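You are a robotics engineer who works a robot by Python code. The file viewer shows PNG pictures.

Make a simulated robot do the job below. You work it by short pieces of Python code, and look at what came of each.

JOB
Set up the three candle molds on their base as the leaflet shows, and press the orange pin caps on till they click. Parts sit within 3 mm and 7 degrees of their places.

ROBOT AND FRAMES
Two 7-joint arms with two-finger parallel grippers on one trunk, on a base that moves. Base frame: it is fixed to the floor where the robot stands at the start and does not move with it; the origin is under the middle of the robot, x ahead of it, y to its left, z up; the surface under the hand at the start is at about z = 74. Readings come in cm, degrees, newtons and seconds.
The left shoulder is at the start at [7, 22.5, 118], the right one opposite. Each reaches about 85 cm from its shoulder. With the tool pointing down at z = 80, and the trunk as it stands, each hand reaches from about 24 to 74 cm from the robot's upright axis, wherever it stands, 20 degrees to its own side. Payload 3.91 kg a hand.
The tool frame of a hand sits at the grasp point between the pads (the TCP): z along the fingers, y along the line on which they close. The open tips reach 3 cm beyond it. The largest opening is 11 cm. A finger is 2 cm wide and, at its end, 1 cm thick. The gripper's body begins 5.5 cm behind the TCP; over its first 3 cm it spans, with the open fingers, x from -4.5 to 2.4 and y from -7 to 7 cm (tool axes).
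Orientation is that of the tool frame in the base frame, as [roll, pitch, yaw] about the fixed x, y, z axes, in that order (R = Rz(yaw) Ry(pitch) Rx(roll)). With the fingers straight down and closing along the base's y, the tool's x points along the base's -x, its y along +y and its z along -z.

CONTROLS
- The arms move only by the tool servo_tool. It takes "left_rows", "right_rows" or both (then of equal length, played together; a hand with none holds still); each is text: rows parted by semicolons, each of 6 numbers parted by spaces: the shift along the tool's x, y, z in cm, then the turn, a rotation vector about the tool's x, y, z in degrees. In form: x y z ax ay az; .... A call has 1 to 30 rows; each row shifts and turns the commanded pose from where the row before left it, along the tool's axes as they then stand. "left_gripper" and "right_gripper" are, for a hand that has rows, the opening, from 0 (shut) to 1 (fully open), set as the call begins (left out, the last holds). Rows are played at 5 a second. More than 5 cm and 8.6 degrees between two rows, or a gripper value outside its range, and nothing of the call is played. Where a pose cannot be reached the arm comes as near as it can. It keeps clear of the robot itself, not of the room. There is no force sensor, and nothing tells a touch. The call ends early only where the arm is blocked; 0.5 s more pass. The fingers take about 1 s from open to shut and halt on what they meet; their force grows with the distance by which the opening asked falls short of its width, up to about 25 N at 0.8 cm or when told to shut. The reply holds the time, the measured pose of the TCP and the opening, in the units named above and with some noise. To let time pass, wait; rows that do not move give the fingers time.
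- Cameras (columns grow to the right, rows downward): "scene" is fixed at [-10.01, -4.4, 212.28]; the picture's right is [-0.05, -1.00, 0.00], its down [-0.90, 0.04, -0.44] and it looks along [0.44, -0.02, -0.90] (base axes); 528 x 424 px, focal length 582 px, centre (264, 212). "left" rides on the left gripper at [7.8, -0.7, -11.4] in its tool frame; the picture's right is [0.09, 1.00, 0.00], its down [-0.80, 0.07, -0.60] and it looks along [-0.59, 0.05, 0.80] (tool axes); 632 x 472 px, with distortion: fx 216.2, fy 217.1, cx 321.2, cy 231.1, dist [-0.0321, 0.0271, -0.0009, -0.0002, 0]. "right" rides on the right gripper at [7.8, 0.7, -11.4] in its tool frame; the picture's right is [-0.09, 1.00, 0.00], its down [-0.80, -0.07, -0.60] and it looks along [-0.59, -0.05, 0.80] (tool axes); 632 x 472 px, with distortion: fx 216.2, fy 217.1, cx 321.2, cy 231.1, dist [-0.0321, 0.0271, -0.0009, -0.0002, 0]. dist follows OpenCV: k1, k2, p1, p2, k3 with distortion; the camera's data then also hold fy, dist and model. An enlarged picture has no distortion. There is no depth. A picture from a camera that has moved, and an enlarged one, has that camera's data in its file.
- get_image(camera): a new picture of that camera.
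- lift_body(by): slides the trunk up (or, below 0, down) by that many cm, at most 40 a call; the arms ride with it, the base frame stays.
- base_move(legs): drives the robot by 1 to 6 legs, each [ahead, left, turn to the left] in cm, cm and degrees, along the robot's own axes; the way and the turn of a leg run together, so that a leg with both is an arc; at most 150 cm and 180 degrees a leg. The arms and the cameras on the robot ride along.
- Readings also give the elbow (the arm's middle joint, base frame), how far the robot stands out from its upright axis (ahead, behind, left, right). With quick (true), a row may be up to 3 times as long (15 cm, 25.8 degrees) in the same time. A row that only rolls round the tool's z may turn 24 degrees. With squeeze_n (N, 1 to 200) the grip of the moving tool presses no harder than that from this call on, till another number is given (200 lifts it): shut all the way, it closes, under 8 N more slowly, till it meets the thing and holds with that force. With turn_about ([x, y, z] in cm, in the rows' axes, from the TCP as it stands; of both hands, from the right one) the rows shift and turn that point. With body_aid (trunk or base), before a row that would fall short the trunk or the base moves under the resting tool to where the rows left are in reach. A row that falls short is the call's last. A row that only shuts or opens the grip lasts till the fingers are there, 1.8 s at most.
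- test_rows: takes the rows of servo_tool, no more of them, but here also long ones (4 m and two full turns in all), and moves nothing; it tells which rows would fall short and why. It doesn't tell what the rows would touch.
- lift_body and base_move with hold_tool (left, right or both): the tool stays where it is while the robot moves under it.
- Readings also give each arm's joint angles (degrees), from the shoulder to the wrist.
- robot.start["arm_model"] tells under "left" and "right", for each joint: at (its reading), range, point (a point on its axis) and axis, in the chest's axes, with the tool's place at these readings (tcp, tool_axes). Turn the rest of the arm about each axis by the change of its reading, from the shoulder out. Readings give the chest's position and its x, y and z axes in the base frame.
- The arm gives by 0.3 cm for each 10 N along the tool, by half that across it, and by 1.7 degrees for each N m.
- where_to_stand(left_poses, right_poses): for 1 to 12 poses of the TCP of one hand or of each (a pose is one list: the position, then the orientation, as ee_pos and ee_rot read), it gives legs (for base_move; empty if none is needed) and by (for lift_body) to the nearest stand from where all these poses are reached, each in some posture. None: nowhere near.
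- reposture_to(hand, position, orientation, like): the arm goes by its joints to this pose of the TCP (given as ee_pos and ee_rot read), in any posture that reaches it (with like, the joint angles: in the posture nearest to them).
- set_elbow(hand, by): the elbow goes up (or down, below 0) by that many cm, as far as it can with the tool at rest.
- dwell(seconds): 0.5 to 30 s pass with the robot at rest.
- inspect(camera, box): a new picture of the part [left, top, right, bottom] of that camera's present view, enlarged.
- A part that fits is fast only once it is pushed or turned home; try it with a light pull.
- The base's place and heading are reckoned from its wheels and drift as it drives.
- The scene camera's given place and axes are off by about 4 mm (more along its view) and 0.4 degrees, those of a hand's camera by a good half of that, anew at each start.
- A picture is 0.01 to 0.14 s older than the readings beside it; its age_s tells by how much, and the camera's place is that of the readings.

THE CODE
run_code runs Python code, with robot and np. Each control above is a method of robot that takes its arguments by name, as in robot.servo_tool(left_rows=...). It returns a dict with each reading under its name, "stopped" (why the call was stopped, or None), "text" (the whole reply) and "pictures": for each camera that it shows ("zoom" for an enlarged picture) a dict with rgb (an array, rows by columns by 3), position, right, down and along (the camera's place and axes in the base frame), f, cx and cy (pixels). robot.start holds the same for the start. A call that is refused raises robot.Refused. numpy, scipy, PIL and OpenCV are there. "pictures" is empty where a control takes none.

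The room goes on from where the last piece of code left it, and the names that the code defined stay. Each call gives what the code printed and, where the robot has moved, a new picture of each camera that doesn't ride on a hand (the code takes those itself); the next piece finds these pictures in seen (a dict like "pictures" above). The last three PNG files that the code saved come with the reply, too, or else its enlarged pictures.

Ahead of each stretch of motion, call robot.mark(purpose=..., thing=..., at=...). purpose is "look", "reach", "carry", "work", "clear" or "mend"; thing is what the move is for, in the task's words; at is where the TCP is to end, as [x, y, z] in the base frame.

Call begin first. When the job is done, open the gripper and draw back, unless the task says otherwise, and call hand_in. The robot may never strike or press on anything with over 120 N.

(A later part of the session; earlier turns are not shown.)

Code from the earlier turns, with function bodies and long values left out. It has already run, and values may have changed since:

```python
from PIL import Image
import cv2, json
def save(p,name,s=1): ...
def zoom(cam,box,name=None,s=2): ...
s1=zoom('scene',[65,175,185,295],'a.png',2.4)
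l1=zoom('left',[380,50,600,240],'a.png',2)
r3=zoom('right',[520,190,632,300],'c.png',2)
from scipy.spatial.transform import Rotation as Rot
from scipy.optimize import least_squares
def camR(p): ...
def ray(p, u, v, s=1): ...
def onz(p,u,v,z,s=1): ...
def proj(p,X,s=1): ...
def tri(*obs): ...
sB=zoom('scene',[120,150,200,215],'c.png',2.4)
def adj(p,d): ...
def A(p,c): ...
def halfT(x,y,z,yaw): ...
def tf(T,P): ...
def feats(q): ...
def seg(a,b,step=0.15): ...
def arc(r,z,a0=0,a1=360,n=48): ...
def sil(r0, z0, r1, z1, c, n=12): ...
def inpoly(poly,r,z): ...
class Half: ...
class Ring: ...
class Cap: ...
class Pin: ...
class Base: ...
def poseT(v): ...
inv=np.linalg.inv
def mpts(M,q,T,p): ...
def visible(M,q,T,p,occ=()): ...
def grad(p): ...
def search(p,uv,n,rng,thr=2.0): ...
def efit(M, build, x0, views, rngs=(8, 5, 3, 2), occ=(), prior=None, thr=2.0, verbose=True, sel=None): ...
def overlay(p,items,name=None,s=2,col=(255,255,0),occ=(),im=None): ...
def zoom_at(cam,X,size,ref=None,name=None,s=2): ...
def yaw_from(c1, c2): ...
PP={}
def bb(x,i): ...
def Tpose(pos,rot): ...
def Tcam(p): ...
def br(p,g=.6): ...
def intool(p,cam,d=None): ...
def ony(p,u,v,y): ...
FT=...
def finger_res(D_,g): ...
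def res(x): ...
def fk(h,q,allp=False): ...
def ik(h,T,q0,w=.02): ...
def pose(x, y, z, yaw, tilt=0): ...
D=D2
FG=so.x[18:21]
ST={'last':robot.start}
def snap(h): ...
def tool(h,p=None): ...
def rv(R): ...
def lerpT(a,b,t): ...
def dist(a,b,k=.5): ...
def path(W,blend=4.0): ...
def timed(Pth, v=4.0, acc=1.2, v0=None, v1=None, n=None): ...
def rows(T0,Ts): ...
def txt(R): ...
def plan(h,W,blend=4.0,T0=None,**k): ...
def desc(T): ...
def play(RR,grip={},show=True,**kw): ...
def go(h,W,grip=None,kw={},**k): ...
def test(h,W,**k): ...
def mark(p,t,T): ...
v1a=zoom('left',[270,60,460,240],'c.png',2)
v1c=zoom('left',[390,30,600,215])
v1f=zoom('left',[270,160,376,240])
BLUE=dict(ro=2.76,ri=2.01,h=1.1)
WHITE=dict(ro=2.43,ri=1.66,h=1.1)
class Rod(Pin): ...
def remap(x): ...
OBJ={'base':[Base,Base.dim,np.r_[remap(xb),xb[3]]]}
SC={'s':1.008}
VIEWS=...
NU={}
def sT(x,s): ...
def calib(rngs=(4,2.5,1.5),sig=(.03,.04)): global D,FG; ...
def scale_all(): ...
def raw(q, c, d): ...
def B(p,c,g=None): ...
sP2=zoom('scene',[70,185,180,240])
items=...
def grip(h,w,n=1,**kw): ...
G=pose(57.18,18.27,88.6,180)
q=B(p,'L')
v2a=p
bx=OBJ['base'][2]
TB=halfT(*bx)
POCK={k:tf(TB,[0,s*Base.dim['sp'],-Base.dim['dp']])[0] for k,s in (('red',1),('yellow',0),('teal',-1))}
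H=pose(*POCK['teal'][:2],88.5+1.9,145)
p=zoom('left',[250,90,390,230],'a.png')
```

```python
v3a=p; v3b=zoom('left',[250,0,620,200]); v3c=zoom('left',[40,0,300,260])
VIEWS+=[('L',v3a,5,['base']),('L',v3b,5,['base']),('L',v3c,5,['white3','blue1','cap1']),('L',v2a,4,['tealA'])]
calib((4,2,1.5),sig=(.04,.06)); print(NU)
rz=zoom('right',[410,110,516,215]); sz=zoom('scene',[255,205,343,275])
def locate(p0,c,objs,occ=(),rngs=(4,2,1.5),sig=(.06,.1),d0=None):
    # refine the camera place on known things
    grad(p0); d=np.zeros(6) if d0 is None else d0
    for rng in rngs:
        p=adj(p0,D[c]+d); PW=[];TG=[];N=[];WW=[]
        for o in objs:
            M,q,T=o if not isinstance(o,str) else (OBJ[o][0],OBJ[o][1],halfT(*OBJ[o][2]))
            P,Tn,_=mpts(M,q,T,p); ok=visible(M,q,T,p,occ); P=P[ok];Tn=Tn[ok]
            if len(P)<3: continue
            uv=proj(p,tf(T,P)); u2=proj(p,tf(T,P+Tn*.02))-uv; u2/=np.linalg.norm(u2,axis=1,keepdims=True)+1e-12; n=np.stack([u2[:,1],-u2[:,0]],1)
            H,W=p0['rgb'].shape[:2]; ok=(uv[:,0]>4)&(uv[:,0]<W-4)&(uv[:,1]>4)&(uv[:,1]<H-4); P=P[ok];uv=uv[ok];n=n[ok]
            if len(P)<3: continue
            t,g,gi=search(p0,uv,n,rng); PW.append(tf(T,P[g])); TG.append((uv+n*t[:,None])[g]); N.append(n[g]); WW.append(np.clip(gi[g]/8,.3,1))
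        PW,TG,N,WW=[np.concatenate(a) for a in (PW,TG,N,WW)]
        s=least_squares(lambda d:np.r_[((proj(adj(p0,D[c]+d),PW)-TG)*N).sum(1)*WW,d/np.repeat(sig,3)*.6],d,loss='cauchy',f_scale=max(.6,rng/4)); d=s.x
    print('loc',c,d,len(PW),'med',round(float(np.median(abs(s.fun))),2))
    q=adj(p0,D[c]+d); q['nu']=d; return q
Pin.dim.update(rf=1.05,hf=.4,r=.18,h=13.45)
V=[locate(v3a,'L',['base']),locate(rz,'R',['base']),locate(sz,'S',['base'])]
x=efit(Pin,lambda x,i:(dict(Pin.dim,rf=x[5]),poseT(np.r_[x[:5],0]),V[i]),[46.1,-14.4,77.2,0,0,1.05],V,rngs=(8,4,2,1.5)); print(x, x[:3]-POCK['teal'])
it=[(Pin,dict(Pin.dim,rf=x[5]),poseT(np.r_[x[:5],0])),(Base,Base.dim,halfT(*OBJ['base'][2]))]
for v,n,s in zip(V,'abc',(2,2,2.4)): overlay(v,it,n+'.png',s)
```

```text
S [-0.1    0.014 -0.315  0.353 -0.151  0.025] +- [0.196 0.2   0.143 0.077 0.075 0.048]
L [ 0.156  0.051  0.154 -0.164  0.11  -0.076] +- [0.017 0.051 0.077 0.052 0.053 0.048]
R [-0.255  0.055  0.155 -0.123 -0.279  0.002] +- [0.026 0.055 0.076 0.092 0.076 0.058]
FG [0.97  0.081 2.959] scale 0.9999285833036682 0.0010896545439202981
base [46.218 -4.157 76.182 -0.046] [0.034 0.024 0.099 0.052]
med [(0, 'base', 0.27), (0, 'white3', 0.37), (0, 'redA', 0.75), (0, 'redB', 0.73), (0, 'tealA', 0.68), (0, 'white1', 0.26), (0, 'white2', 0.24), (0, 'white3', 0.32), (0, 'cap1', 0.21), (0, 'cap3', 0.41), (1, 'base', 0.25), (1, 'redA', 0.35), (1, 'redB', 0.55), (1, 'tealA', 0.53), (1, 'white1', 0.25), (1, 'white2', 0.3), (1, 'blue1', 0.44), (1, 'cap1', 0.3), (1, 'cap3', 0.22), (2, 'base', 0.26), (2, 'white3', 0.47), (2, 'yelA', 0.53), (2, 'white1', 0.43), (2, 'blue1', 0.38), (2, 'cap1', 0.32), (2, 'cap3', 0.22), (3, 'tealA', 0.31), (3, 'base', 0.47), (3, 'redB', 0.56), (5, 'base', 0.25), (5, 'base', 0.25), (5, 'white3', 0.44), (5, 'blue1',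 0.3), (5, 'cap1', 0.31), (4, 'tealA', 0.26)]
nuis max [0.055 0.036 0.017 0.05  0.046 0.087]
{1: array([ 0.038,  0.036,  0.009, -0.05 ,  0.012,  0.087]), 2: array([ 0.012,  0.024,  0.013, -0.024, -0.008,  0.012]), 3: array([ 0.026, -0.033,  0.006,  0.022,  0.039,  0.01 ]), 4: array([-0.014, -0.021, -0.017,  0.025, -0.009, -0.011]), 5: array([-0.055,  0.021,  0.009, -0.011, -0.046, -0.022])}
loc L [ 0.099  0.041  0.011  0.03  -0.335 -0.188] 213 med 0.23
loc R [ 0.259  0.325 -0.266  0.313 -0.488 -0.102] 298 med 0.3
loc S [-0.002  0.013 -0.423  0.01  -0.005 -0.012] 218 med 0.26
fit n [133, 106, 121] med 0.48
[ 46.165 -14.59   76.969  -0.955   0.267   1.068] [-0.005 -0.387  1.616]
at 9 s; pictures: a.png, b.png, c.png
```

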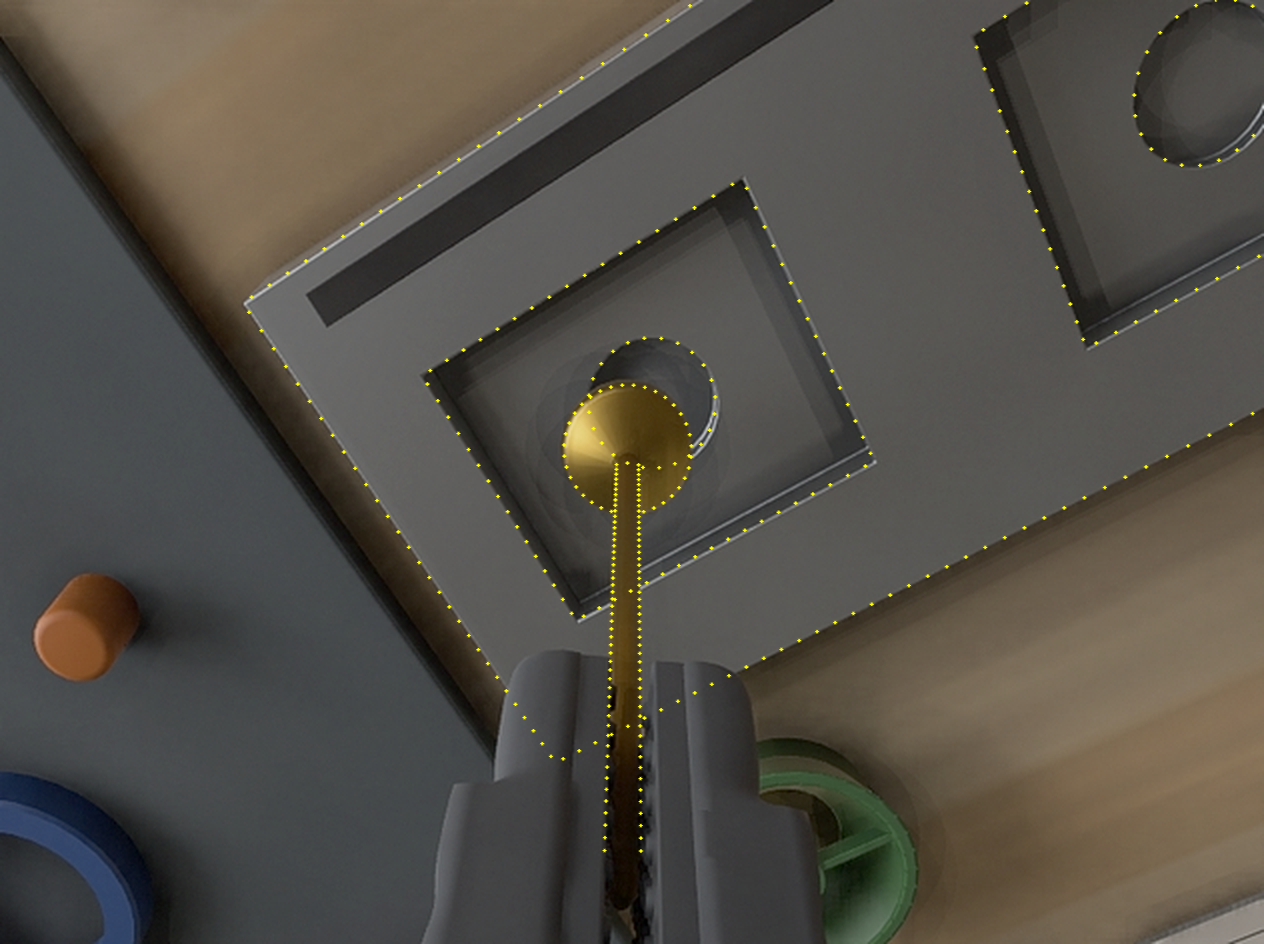

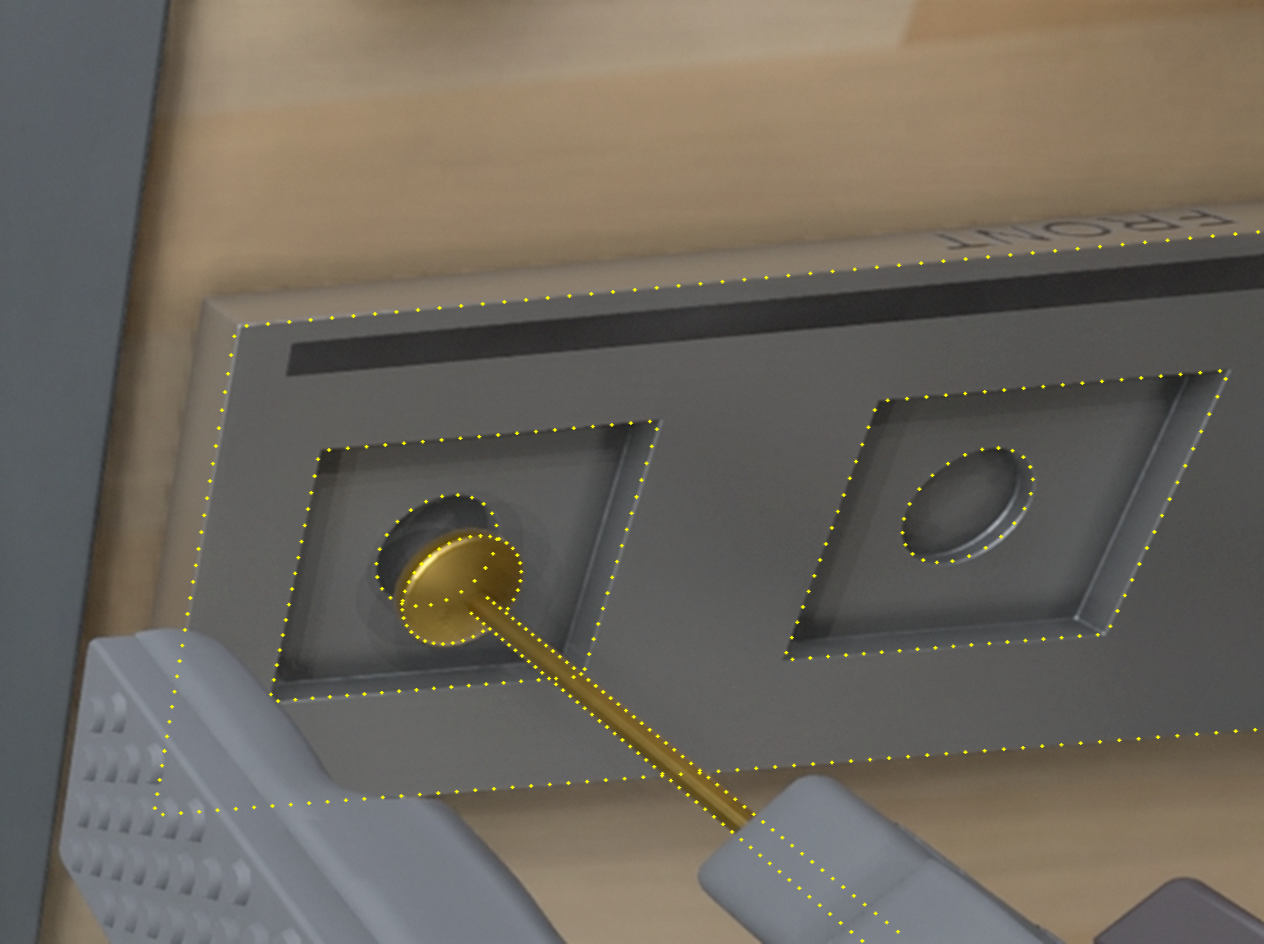

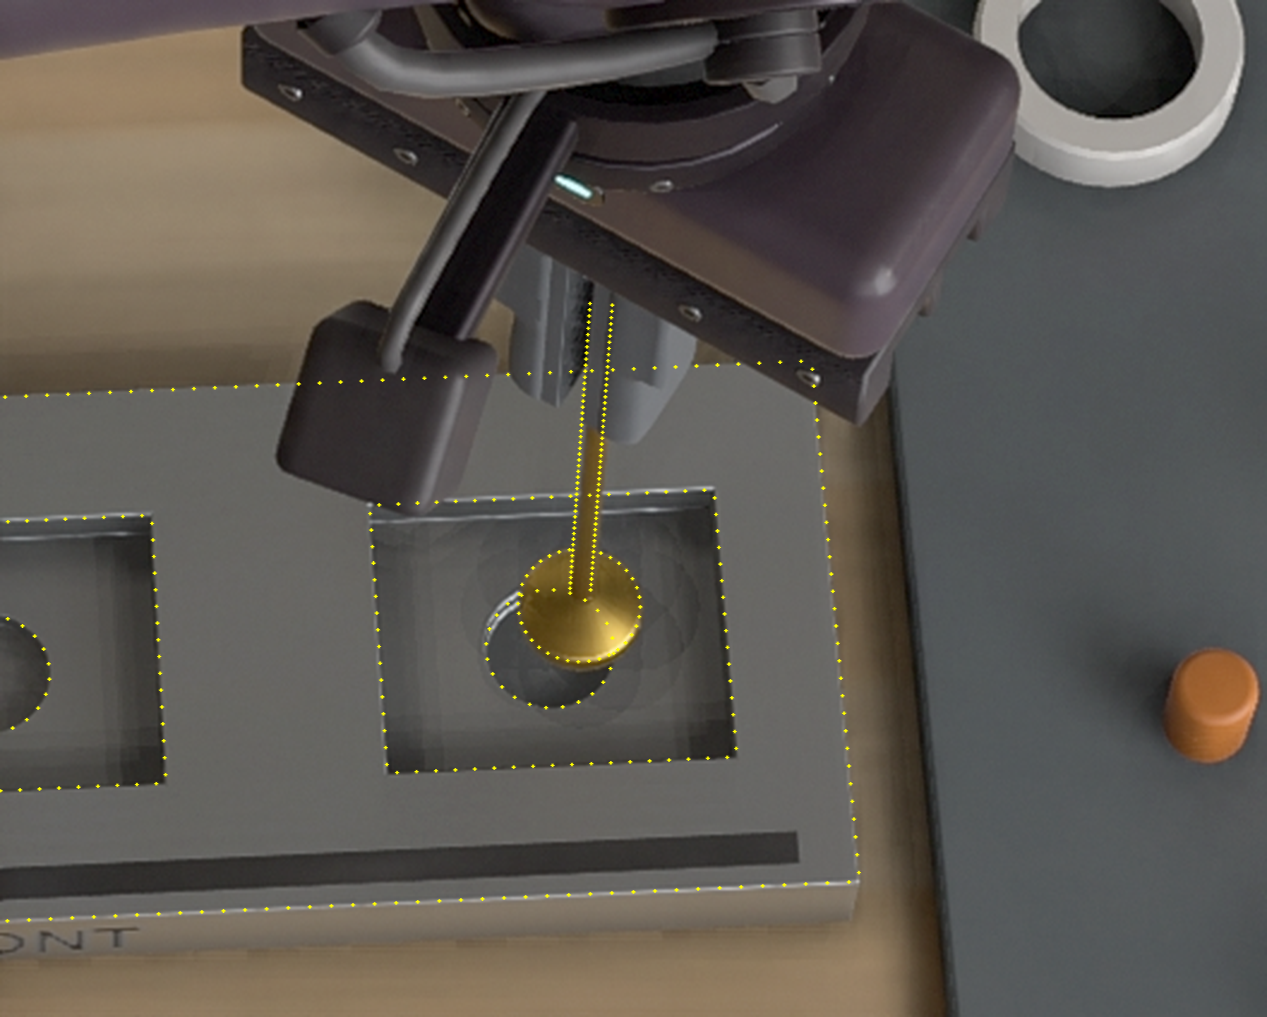

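```python
def irls(fd,fp,x,c,it=6):
    x=np.array(x,float); I=np.eye(len(x))*1e-4
    for k in range(it):
        r=fd(x); J=np.array([(fd(x+e)-r)/1e-4 for e in I]).T; w=1/(1+(r/c)**2)/(.5**2)/8
        H=J.T@(J*w[:,None]); b=J.T@(r*w)
        if fp is not None:
            r2=fp(x); J2=np.array([(fp(x+e)-r2)/1e-4 for e in I]).T; H+=J2.T@J2; b+=J2.T@r2
        dx=np.linalg.solve(H+1e-3*np.eye(len(x)),b); x-=dx
        if abs(dx).max()<5e-4: break
    return x,fd(x),np.sqrt(np.diag(np.linalg.inv(H+1e-6*np.eye(len(x)))))
def match(p0,p,M,q,T,rng,occ=(),sel=None,thr=2.0):
    P,Tn,_=mpts(M,q,T,p); ok=visible(M,q,T,p,occ)
    if sel is not None: ok&=sel(np.nan_to_num(P))
    P=P[ok];Tn=Tn[ok]
    if len(P)<3: return None
    uv=proj(p,tf(T,P)); u2=proj(p,tf(T,P+Tn*.02))-uv; u2/=np.linalg.norm(u2,axis=1,keepdims=True)+1e-12; n=np.stack([u2[:,1],-u2[:,0]],1)
    H,W=p0['rgb'].shape[:2]; ok=(uv[:,0]>4)&(uv[:,0]<W-4)&(uv[:,1]>4)&(uv[:,1]<H-4); P=P[ok];uv=uv[ok];n=n[ok]
    if len(P)<3: return None
    t,g,gi=search(p0,uv,n,rng,thr); return P[g],(uv+n*t[:,None])[g],n[g],np.clip(gi[g]/8,.3,1)
class Hand:   # occluder: fingers and body in the tool frame
    @staticmethod
    def inside(q,P,e=0):
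        x,y,z=P[...,0],abs(P[...,1]),P[...,2]; g=q['g']/2
        return ((abs(x)<1.12)&(y>g-.02)&(y<g+1.2)&(z<3.08)&(z>-6))|((abs(x)<1.25)&(y>g)&(y<g+2.0)&(z<.6)&(z>-6))|((x>-4.5)&(x<2.45)&(y<7)&(z<-5.4)&(z>-11.5))|((np.hypot(x,y)<4.5)&(z<-11)&(z>-24))
def hands(): return [(Hand,dict(g=ST['last'][h+'_grip_width']),tool(h)) for h in ('left','right')]
def item(o): return o if not isinstance(o,str) else (OBJ[o][0],OBJ[o][1],halfT(*OBJ[o][2]))
def locate(p0,c,objs,occ=(),rngs=(5,2.5,1.5),sig=(.06,.08),pr=True):
    grad(p0); d=np.zeros(6)
    for rng in rngs:
        p=adj(p0,D[c]+d); L=[]
        for o in objs:
            M,q,T=item(o); m=match(p0,p,M,q,T,rng,occ)
            if m: L.append((tf(T,m[0]),)+m[1:])
        if not L: print('loc: nothing'); break
        PW,TG,N,WW=[np.concatenate(a) for a in zip(*L)]
        d,r,_=irls(lambda d:((proj(adj(p0,D[c]+d),PW)-TG)*N).sum(1)*WW,lambda d:d/np.repeat(sig,3),d,max(.6,rng/4))
    if pr and L: print('loc',c,d,len(PW),'med',round(float(np.median(abs(r))),2))
    q=adj(p0,D[c]+d); q['nu']=d; return q
def fitT(M,q,T0,V,sig=(1,1,1,3,3,3),rngs=(8,4,2,1.5),occ=(),sel=None,pr=True,piv=(0,0,0),thr=2.0):
    # sig: prior in the part's own axes, turning about piv
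    Tp=np.eye(4); Tp[:3,3]=piv; x=np.zeros(6); mk=lambda x:T0@Tp@poseT(x)@inv(Tp)
    for rng in rngs:
        L=[(p,match(p,p,M,q,mk(x),rng,occ,sel,thr)) for p in V]; L=[(p,m) for p,m in L if m]
        x,r,sd=irls(lambda x:np.concatenate([((proj(p,tf(mk(x),m[0]))-m[1])*m[2]).sum(1)*m[3] for p,m in L]),lambda x:x/np.array(sig),x,max(.6,rng/4))
    if pr: print('fit',x,'sd',sd,[len(m[0]) for p,m in L],'med',round(float(np.median(abs(r))),2))
    return mk(x)
def upd():
    global TB,POCK
    TB=halfT(*OBJ['base'][2]); POCK={k:tf(TB,[0,s*Base.dim['sp'],-Base.dim['dp']])[0] for k,s in (('red',1),('yellow',0),('teal',-1))}
upd(); Pin.dim.update(rf=1.068,hf=.37)
def mosaic(ims,name):
    h=min(i.shape[0] for i in ims); Image.fromarray(np.hstack([cv2.resize(i,(int(i.shape[1]*h/i.shape[0]),h),interpolation=cv2.INTER_AREA) for i in ims])).save(name)
def views(X,cams='LRS',size=(130,106,88)):
    out=[]
    for c in cams:
        cam={'L':'left','R':'right','S':'scene'}[c]; out.append((c,zoom_at(cam,X,size['LRS'.index(c)])))
    return out
def see_pin(Tg,k):
    oc=hands(); X=np.array([POCK[k]+[a,b,0.8] for a in (-4,4) for b in (-4,4)]+[tf(Tg,[0,0,6])[0]])
    V=[locate(p,c,['base'],oc) for c,p in views(X)]
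    T=fitT(Pin,Pin.dim,Tg,V,sig=(.5,.5,.15,2,2,.01),occ=oc)
    mosaic([overlay(v,[(Pin,Pin.dim,T),item('base')],s=1,occ=oc) for v in V],'a.png')
    print('foot-recess',T[:3,3]-POCK[k],'axis',T[:3,2]); return T
def upright(T,pos):
    # the same part, set upright with its origin at pos
    z=T[:3,2]; ax=np.cross(z,[0,0,1]); R=Rot.from_rotvec(ax).as_matrix(); U=np.eye(4); U[:3,:3]=R@T[:3,:3]; U[:3,3]=pos; return U
Tp=see_pin(poseT([46.165,-14.59,77.0,-.9,.27,0]),'teal')
Tt=tool('left'); inh=inv(Tt)@Tp; print(inh)
H=upright(Tp,POCK['teal']+[0,0,.3])@inv(inh)
mark('carry','pin',H)
go('left',[H],v=1,acc=.5)
Tp=see_pin(tool('left')@inh,'teal')
```

```text
loc L [-0.049  0.018  0.016 -0.008 -0.056 -0.053] 180 med 0.25
loc R [-0.001  0.022 -0.013 -0.013 -0.009  0.024] 183 med 0.46
loc S [-0.002  0.003 -0.035 -0.     0.001 -0.016] 244 med 0.49
fit [-0.006 -0.007  0.009  0.157 -0.31  -0.   ] sd [0.008 0.006 0.018 0.064 0.082 0.01 ] [103, 102, 87] med 0.27
foot-recess [-0.051 -0.436  1.672] axis [-0.001  0.013  1.   ]
[[-0.822  0.569  0.006 -0.134]
 [ 0.569  0.822  0.003 -0.108]
 [-0.003  0.006 -1.    13.553]
 [ 0.     0.     0.     1.   ]]
t 9.8 n 3 left [ 46.252 -14.102  89.24 ] yaw 145.22 zaxis [-0.006  0.012 -1.   ] grip 0.29 q [105.9, -18.4, -117.0, 66.4, -66.3, 26.4, 141.9]
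loc L [ 0.011 -0.042 -0.044  0.048 -0.007 -0.029] 172 med 0.25
loc R [ 0.013  0.031 -0.01  -0.034  0.002  0.023] 180 med 0.43
loc S [-0.001  0.003 -0.033 -0.002  0.    -0.013] 245 med 0.5
fit [-0.04   0.126 -0.016  0.071 -0.052  0.   ] sd [0.008 0.006 0.019 0.069 0.086 0.01 ] [99, 102, 93] med 0.26
foot-recess [-0.033  0.188  0.334] axis [ 0.002 -0.007  1.   ]
at 10 s; pictures: scene, a.png
```

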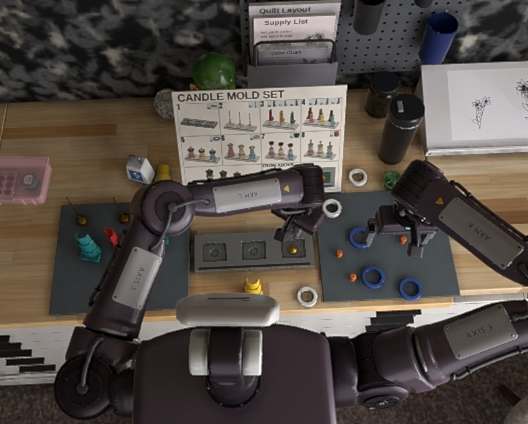

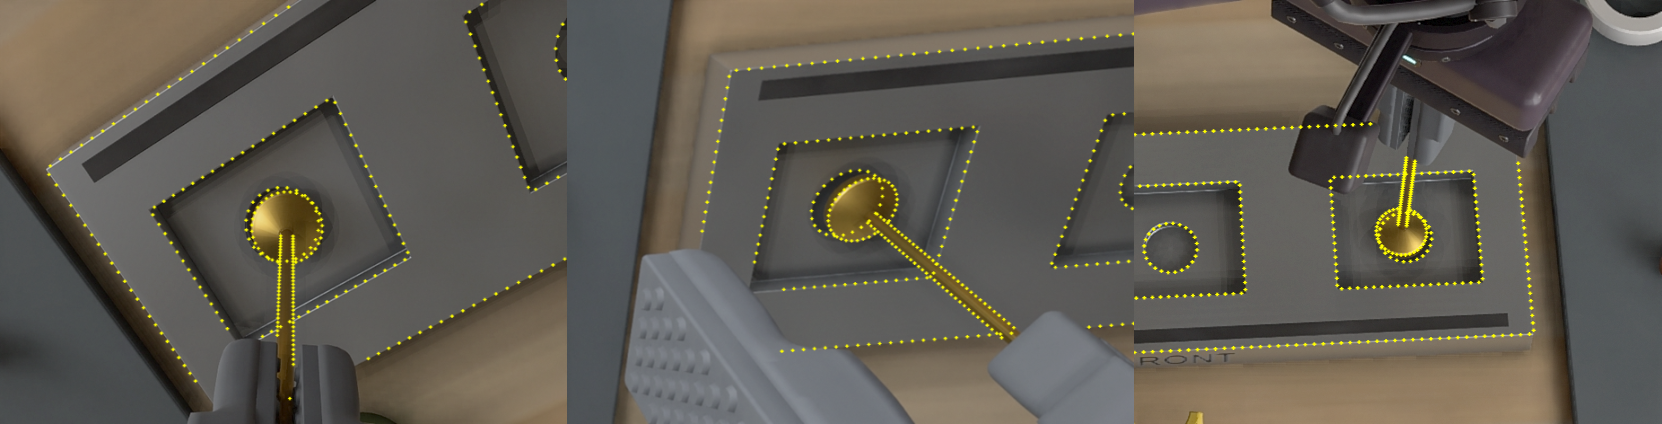

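```python
def shift(T,d):
    U=T.copy(); U[:3,3]+=d; return U
Tt=tool('left'); inh=inv(Tt)@Tp
H1=upright(Tp,POCK['teal']+[0,0,.15])@inv(inh); H2=shift(H1,[0,0,-.5])
mark('carry','pin',H2)
play({'left':rows(Tt,[H1,shift(H1,[0,0,-.2]),H2])})
Tp=see_pin(tool('left')@inh,'teal')
print(inv(tool('left'))@Tp)
zoom_at('right',[POCK['teal']],106,name='b.png')
```

```text
t 10.8 n 3 left [ 46.275 -14.078  88.538] yaw 145.26 zaxis [-0.     0.003 -1.   ] grip 0.29 q [105.1, -18.0, -117.2, 66.7, -65.5, 25.2, 142.1]
loc L [-0.041  0.033 -0.083  0.001 -0.048 -0.019] 171 med 0.25
loc R [ 0.001  0.025 -0.02  -0.02  -0.007  0.035] 181 med 0.39
loc S [-0.001  0.003 -0.034 -0.002  0.001 -0.003] 240 med 0.49
fit [-0.003 -0.096  0.117 -0.062  0.149 -0.   ] sd [0.008 0.006 0.019 0.061 0.082 0.01 ] [109, 101, 89] med 0.28
foot-recess [ 0.069 -0.012 -0.252] axis [-0.001  0.003  1.   ]
[[-0.822  0.569  0.005 -0.08 ]
 [ 0.569  0.822  0.004 -0.107]
 [-0.001  0.006 -1.    13.453]
 [ 0.     0.     0.     1.   ]]
at 11 s; pictures: scene, a.png, b.png
```

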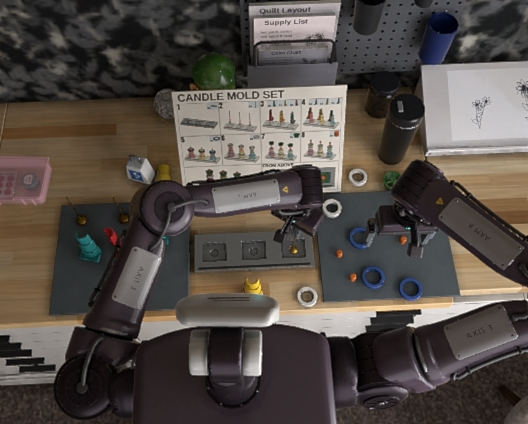

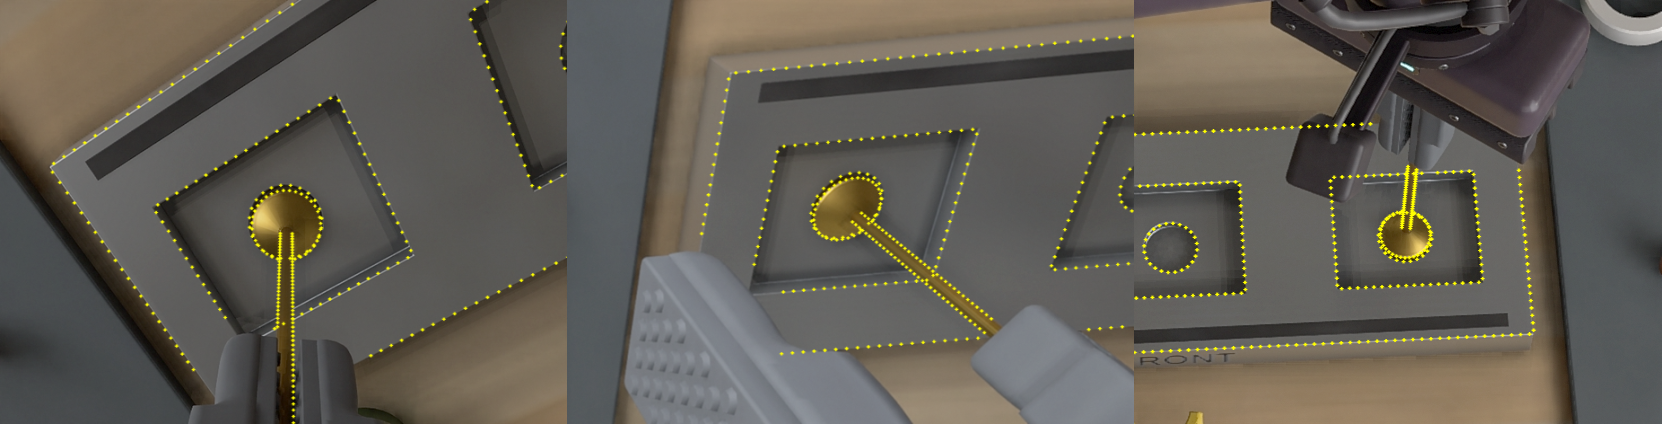

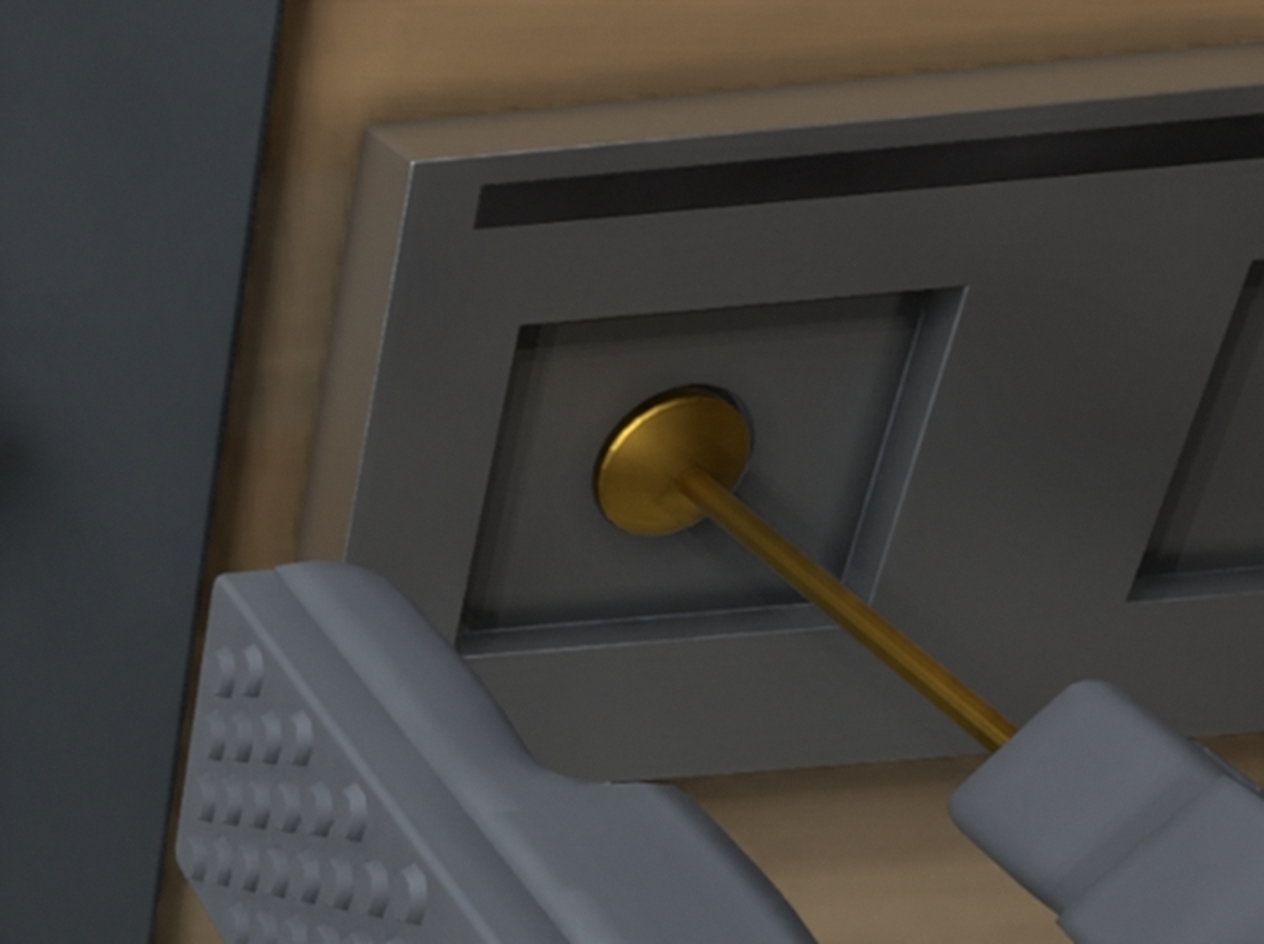

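```python
mark('clear','pin',tool('left'))
grip('left',2.6)
Tp=see_pin(Tp,'teal')
zoom_at('right',[POCK['teal']],106,name='b.png')
```

```text
t 11.5 n 1 left [ 46.305 -14.09   88.556] yaw 145.27 zaxis [-0.001  0.004 -1.   ] grip 2.58 q [105.1, -18.1, -117.2, 66.5, -65.6, 25.4, 142.0]
loc L [-0.042  0.03  -0.075  0.01  -0.048 -0.018] 178 med 0.24
loc R [ 0.01   0.02  -0.005 -0.019 -0.018  0.031] 174 med 0.45
loc S [-0.001  0.003 -0.034 -0.003  0.002  0.011] 239 med 0.49
fit [-0.001  0.013 -0.017  0.135  0.003  0.   ] sd [0.008 0.006 0.019 0.063 0.095 0.01 ] [124, 90, 132] med 0.49
foot-recess [ 0.068  0.    -0.268] axis [-0.001  0.001  1.   ]
at 12 s; pictures: scene, a.png, b.png
```

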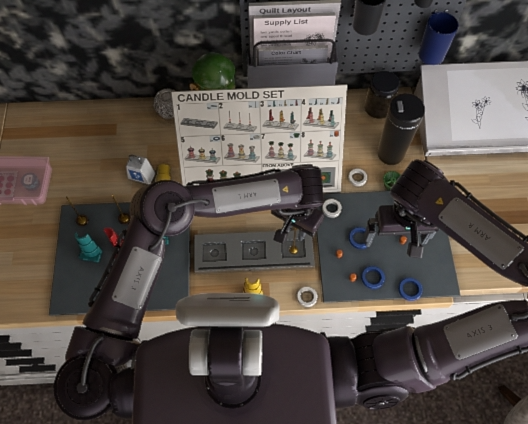

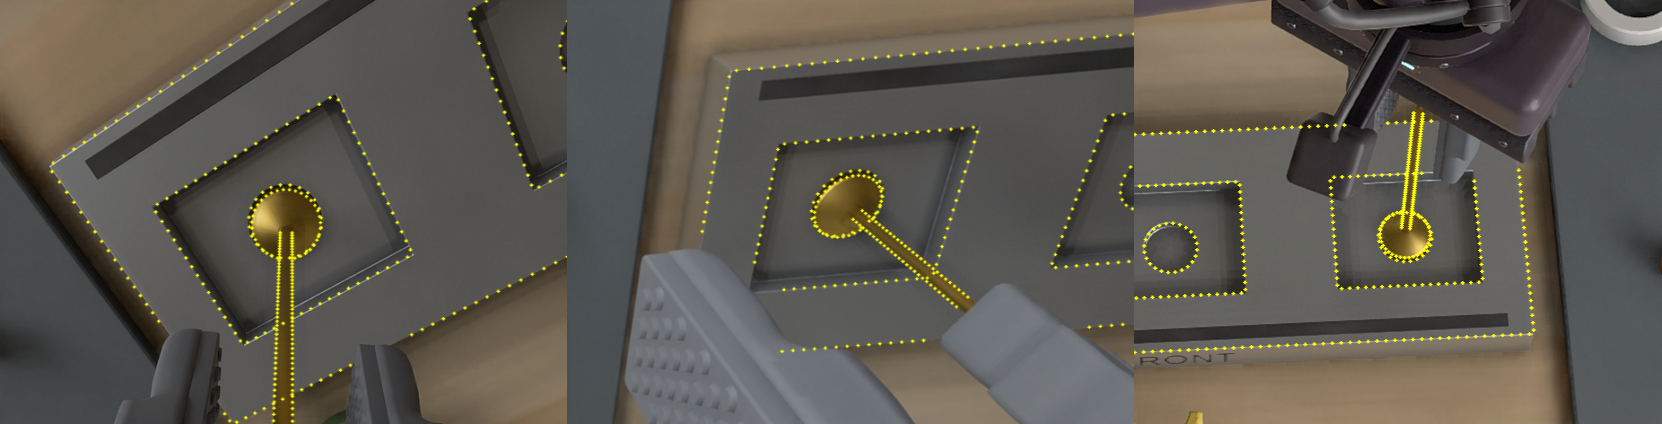

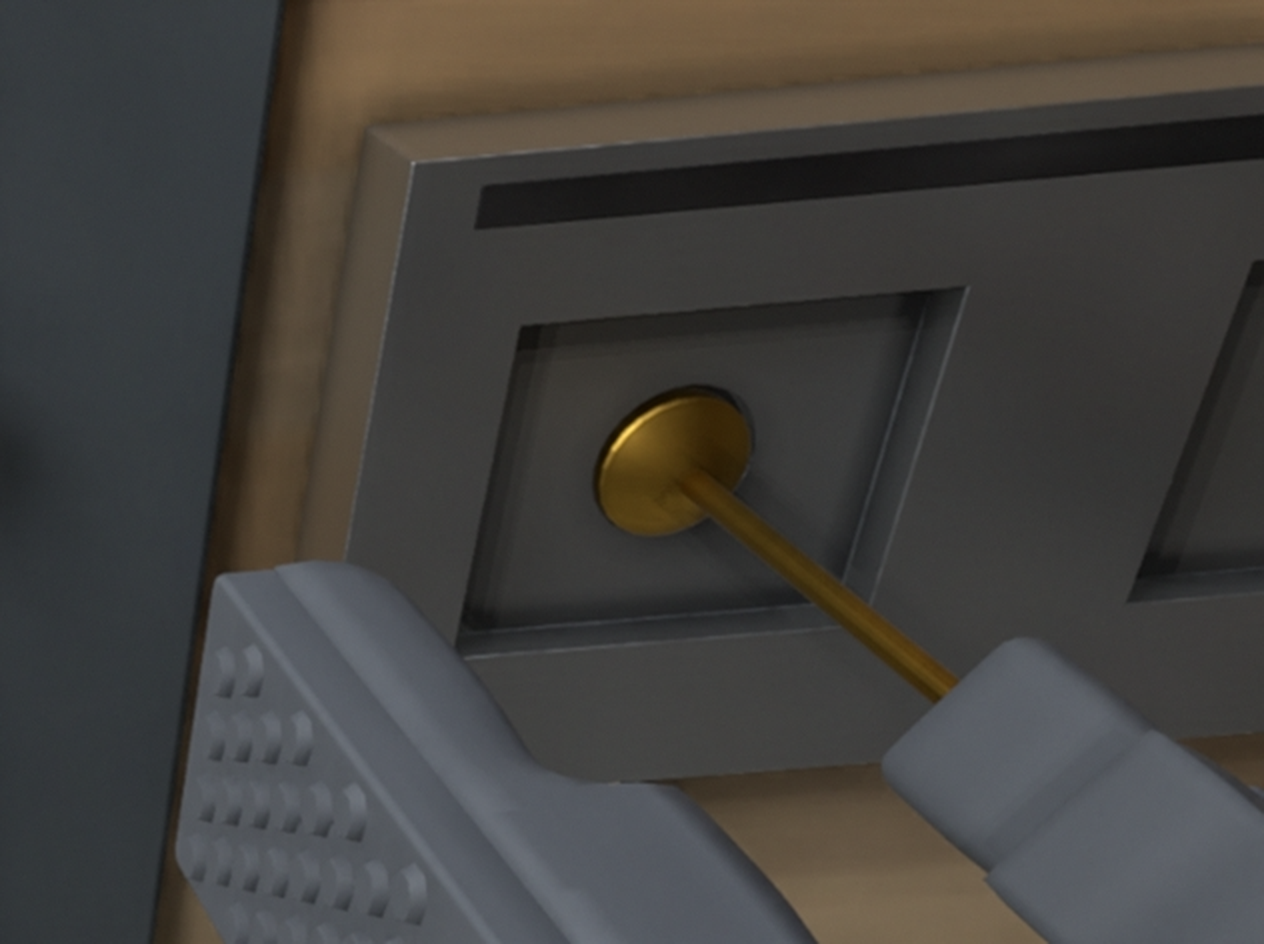

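```python
PIN={'teal':Tp}
sY=zoom('scene',[112,140,200,210],'b.png',2.4)
T0=tool('left'); G=pose(57.2,29.27,88.65,170)
mark('reach','pin',G)
go('left',[shift(T0,[0,0,6.5]),shift(G,[0,0,6.5]),G],blend=[3,3],v1=(1.2,2))
def chk_pin(x,y):
    oc=hands(); p=zoom('left',[270,110,376,250]); v=B(p,'L')
    T=fitT(Pin,Pin.dim,halfT(x,y,75.13,0),[v],sig=(.3,.3,.01,.05,.05,.01),occ=oc)
    overlay(v,[(Pin,Pin.dim,T)],'a.png',s=1.5); U=inv(tool('left'))@T; print('in tool: top',tf(U,[0,0,12])[0],'foot',U[:3,3]); return T
Tp=chk_pin(57.2,29.27)
```

```text
t 15.7 n 18 left [57.306 29.338 88.604] yaw 169.87 zaxis [-0.002 -0.    -1.   ] grip 2.58 q [108.0, 36.7, -128.3, 76.0, -66.4, 20.4, 118.5]
fit [-0.025  0.144  0.    -0.001 -0.002  0.   ] sd [0.014 0.007 0.01  0.04  0.05  0.01 ] [132] med 0.44
in tool: top [0.14  0.052 1.474] foot [ 0.116  0.059 13.474]
at 16 s; pictures: scene, b.png, a.png
```

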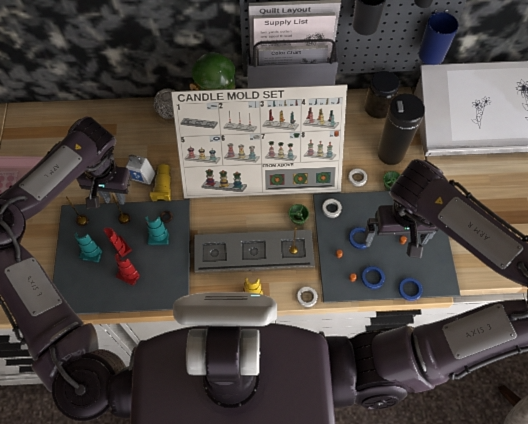

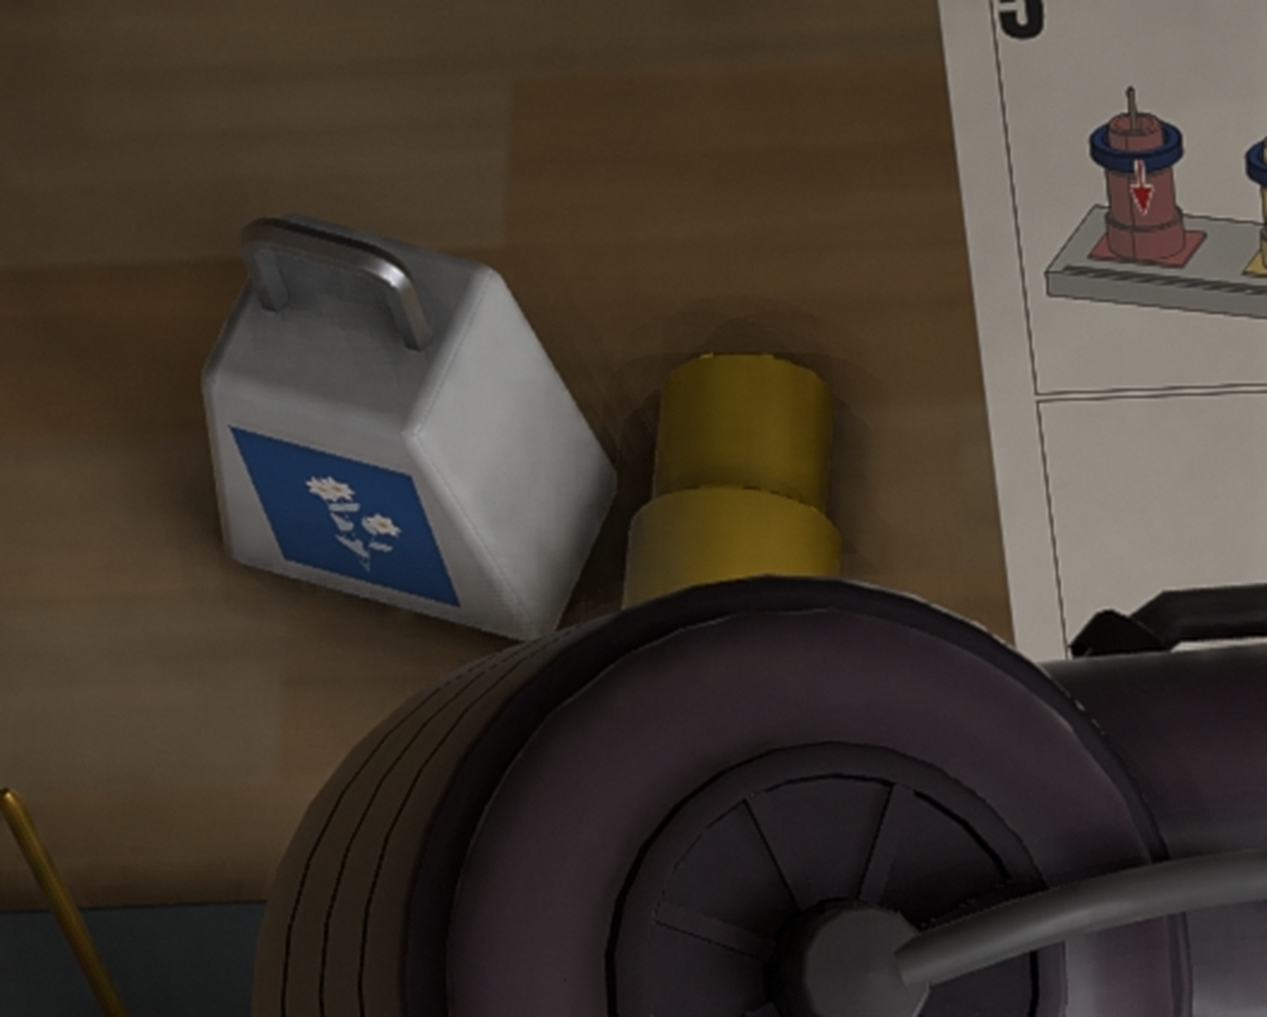

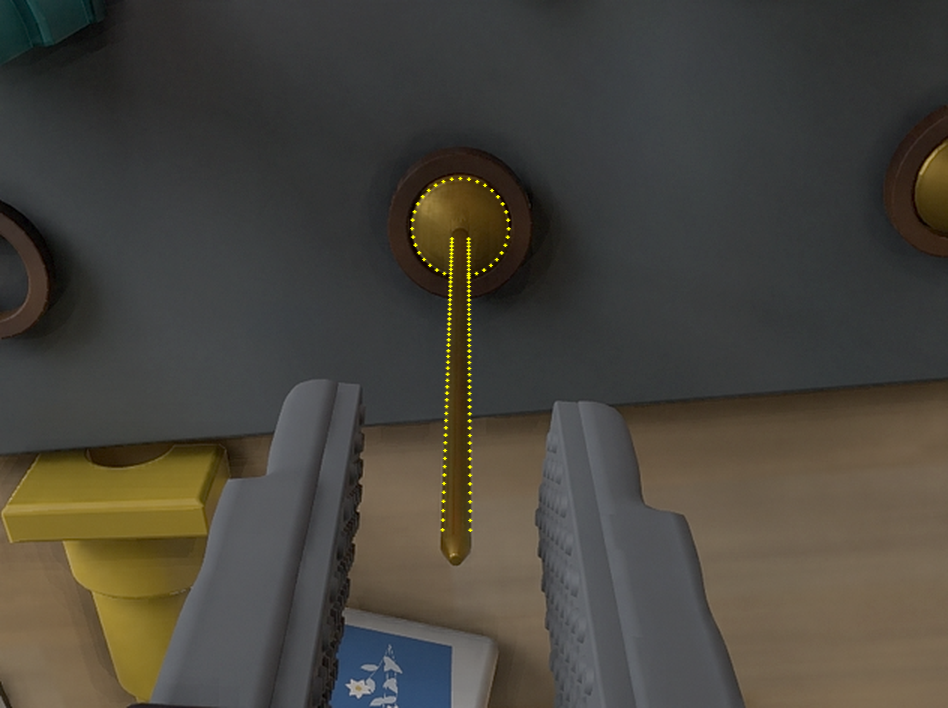

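```python
sY2=zoom('scene',[112,145,200,215],'b.png',2.4); v6y=zoom('left',[215,150,385,260])
def pin_carry(k,via,yaw,Tp):
    grip('left',0); T0=tool('left'); inh=inv(T0)@Tp; inh[1,3]=0
    H=pose(*POCK[k][:2],POCK[k][2]+.45+inh[2,3],yaw); H=shift(H,-H[:3,0]*inh[0,3])
    mark('carry','pin',H)
    go('left',[shift(T0,[0,0,4.5])]+via+[shift(H,[0,0,4.5]),H],blend=[2.5]+[6]*len(via)+[2.2],v0=(1.0,.8),v1=(1.2,1.5))
    return see_pin(upright(tool('left')@inh,(tool('left')@inh)[:3,3]),k)
Tp=pin_carry('yellow',[pose(57.2,12,93.2,160)],150,Tp)
```

```text
t 16.8 n 1 left [57.274 29.371 88.566] yaw 169.88 zaxis [-0.003 -0.    -1.   ] grip 0.29 q [108.0, 36.8, -128.3, 76.1, -66.5, 20.4, 118.5]
t 20.1 n 15 left [46.266 -4.306 89.164] yaw 150.16 zaxis [ 0.002 -0.003 -1.   ] grip 0.3 q [105.1, 2.0, -113.2, 86.5, -67.9, 16.0, 144.8]
loc L [ 0.029  0.028 -0.103  0.014 -0.034  0.067] 191 med 0.24
loc R [-0.06   0.008 -0.075 -0.034  0.01   0.01 ] 181 med 0.51
loc S [-0.001  0.004 -0.037 -0.002 -0.005 -0.011] 291 med 0.49
fit [ 0.088  0.004 -0.236 -0.145 -0.506  0.   ] sd [0.007 0.008 0.016 0.087 0.073 0.01 ] [99, 106, 89] med 0.31
foot-recess [ 0.101 -0.182  0.154] axis [-0.007  0.005  1.   ]
at 20 s; pictures: scene, b.png, a.png
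```

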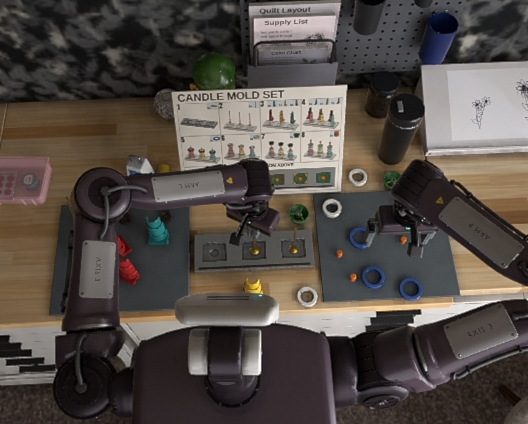

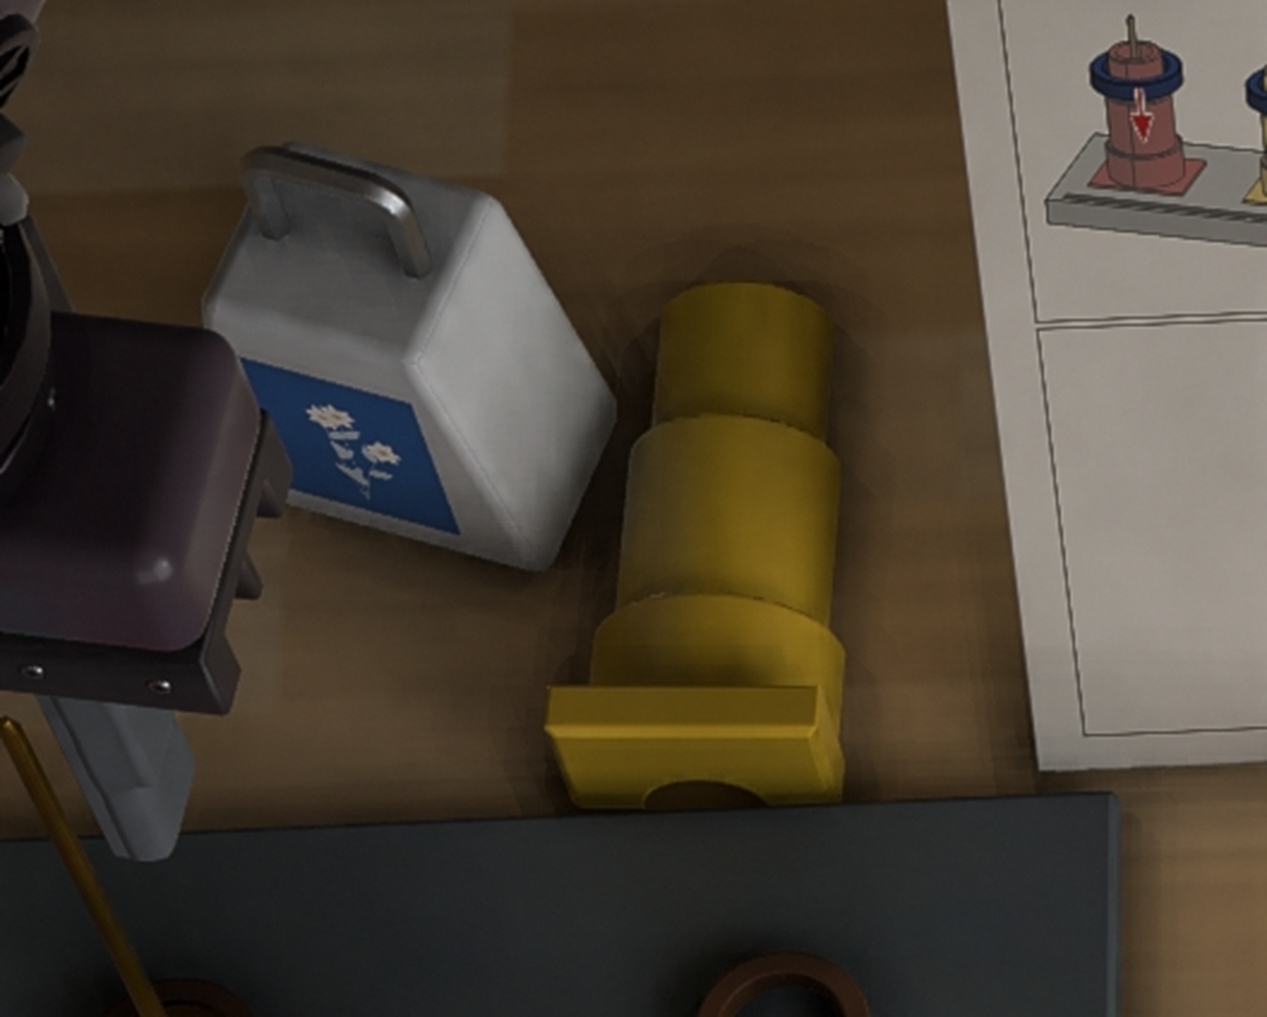

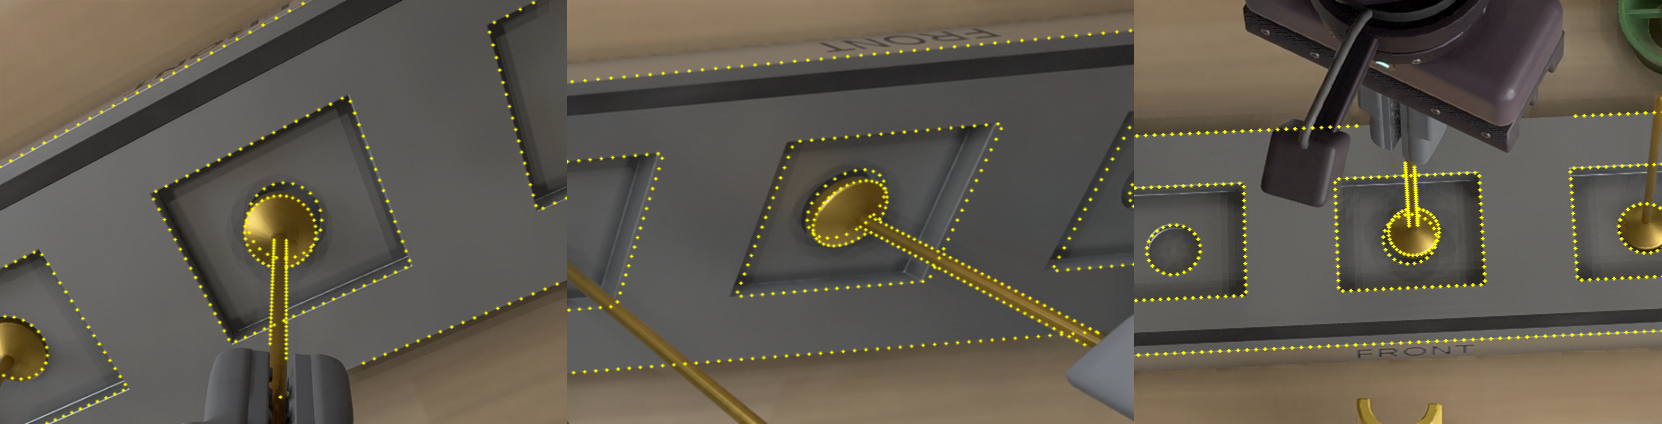

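```python
def pin_seat(k,Tp):
    Tt=tool('left'); inh=inv(Tt)@Tp; e=POCK[k]-Tp[:3,3]
    H1=shift(Tt,[e[0],e[1],min(0,e[2]+.15)]); H2=shift(Tt,e+[0,0,-.33])
    mark('carry','pin',H2)
    play({'left':rows(Tt,[H1,lerpT(H1,H2,.4),H2])})
    return see_pin(tool('left')@inh,k)
Tp=pin_seat('yellow',Tp)
zoom_at('right',[POCK['yellow']],106,name='b.png')
```

```text
t 21.0 n 3 left [46.167 -4.151 88.697] yaw 150.12 zaxis [ 0.001 -0.002 -1.   ] grip 0.3 q [104.6, 2.4, -113.5, 87.0, -67.5, 15.2, 144.9]
loc L [ 0.053  0.009 -0.077  0.015 -0.009  0.054] 188 med 0.2
loc R [-0.053  0.009 -0.069 -0.034  0.007  0.003] 183 med 0.47
loc S [-0.     0.003 -0.035 -0.002 -0.005 -0.013] 295 med 0.49
fit [ 0.016  0.045 -0.055  0.045 -0.198 -0.   ] sd [0.007 0.008 0.016 0.09  0.071 0.01 ] [96, 106, 88] med 0.27
foot-recess [ 0.026  0.024 -0.368] axis [-0.01   0.005  1.   ]
at 21 s; pictures: scene, a.png, b.png
```

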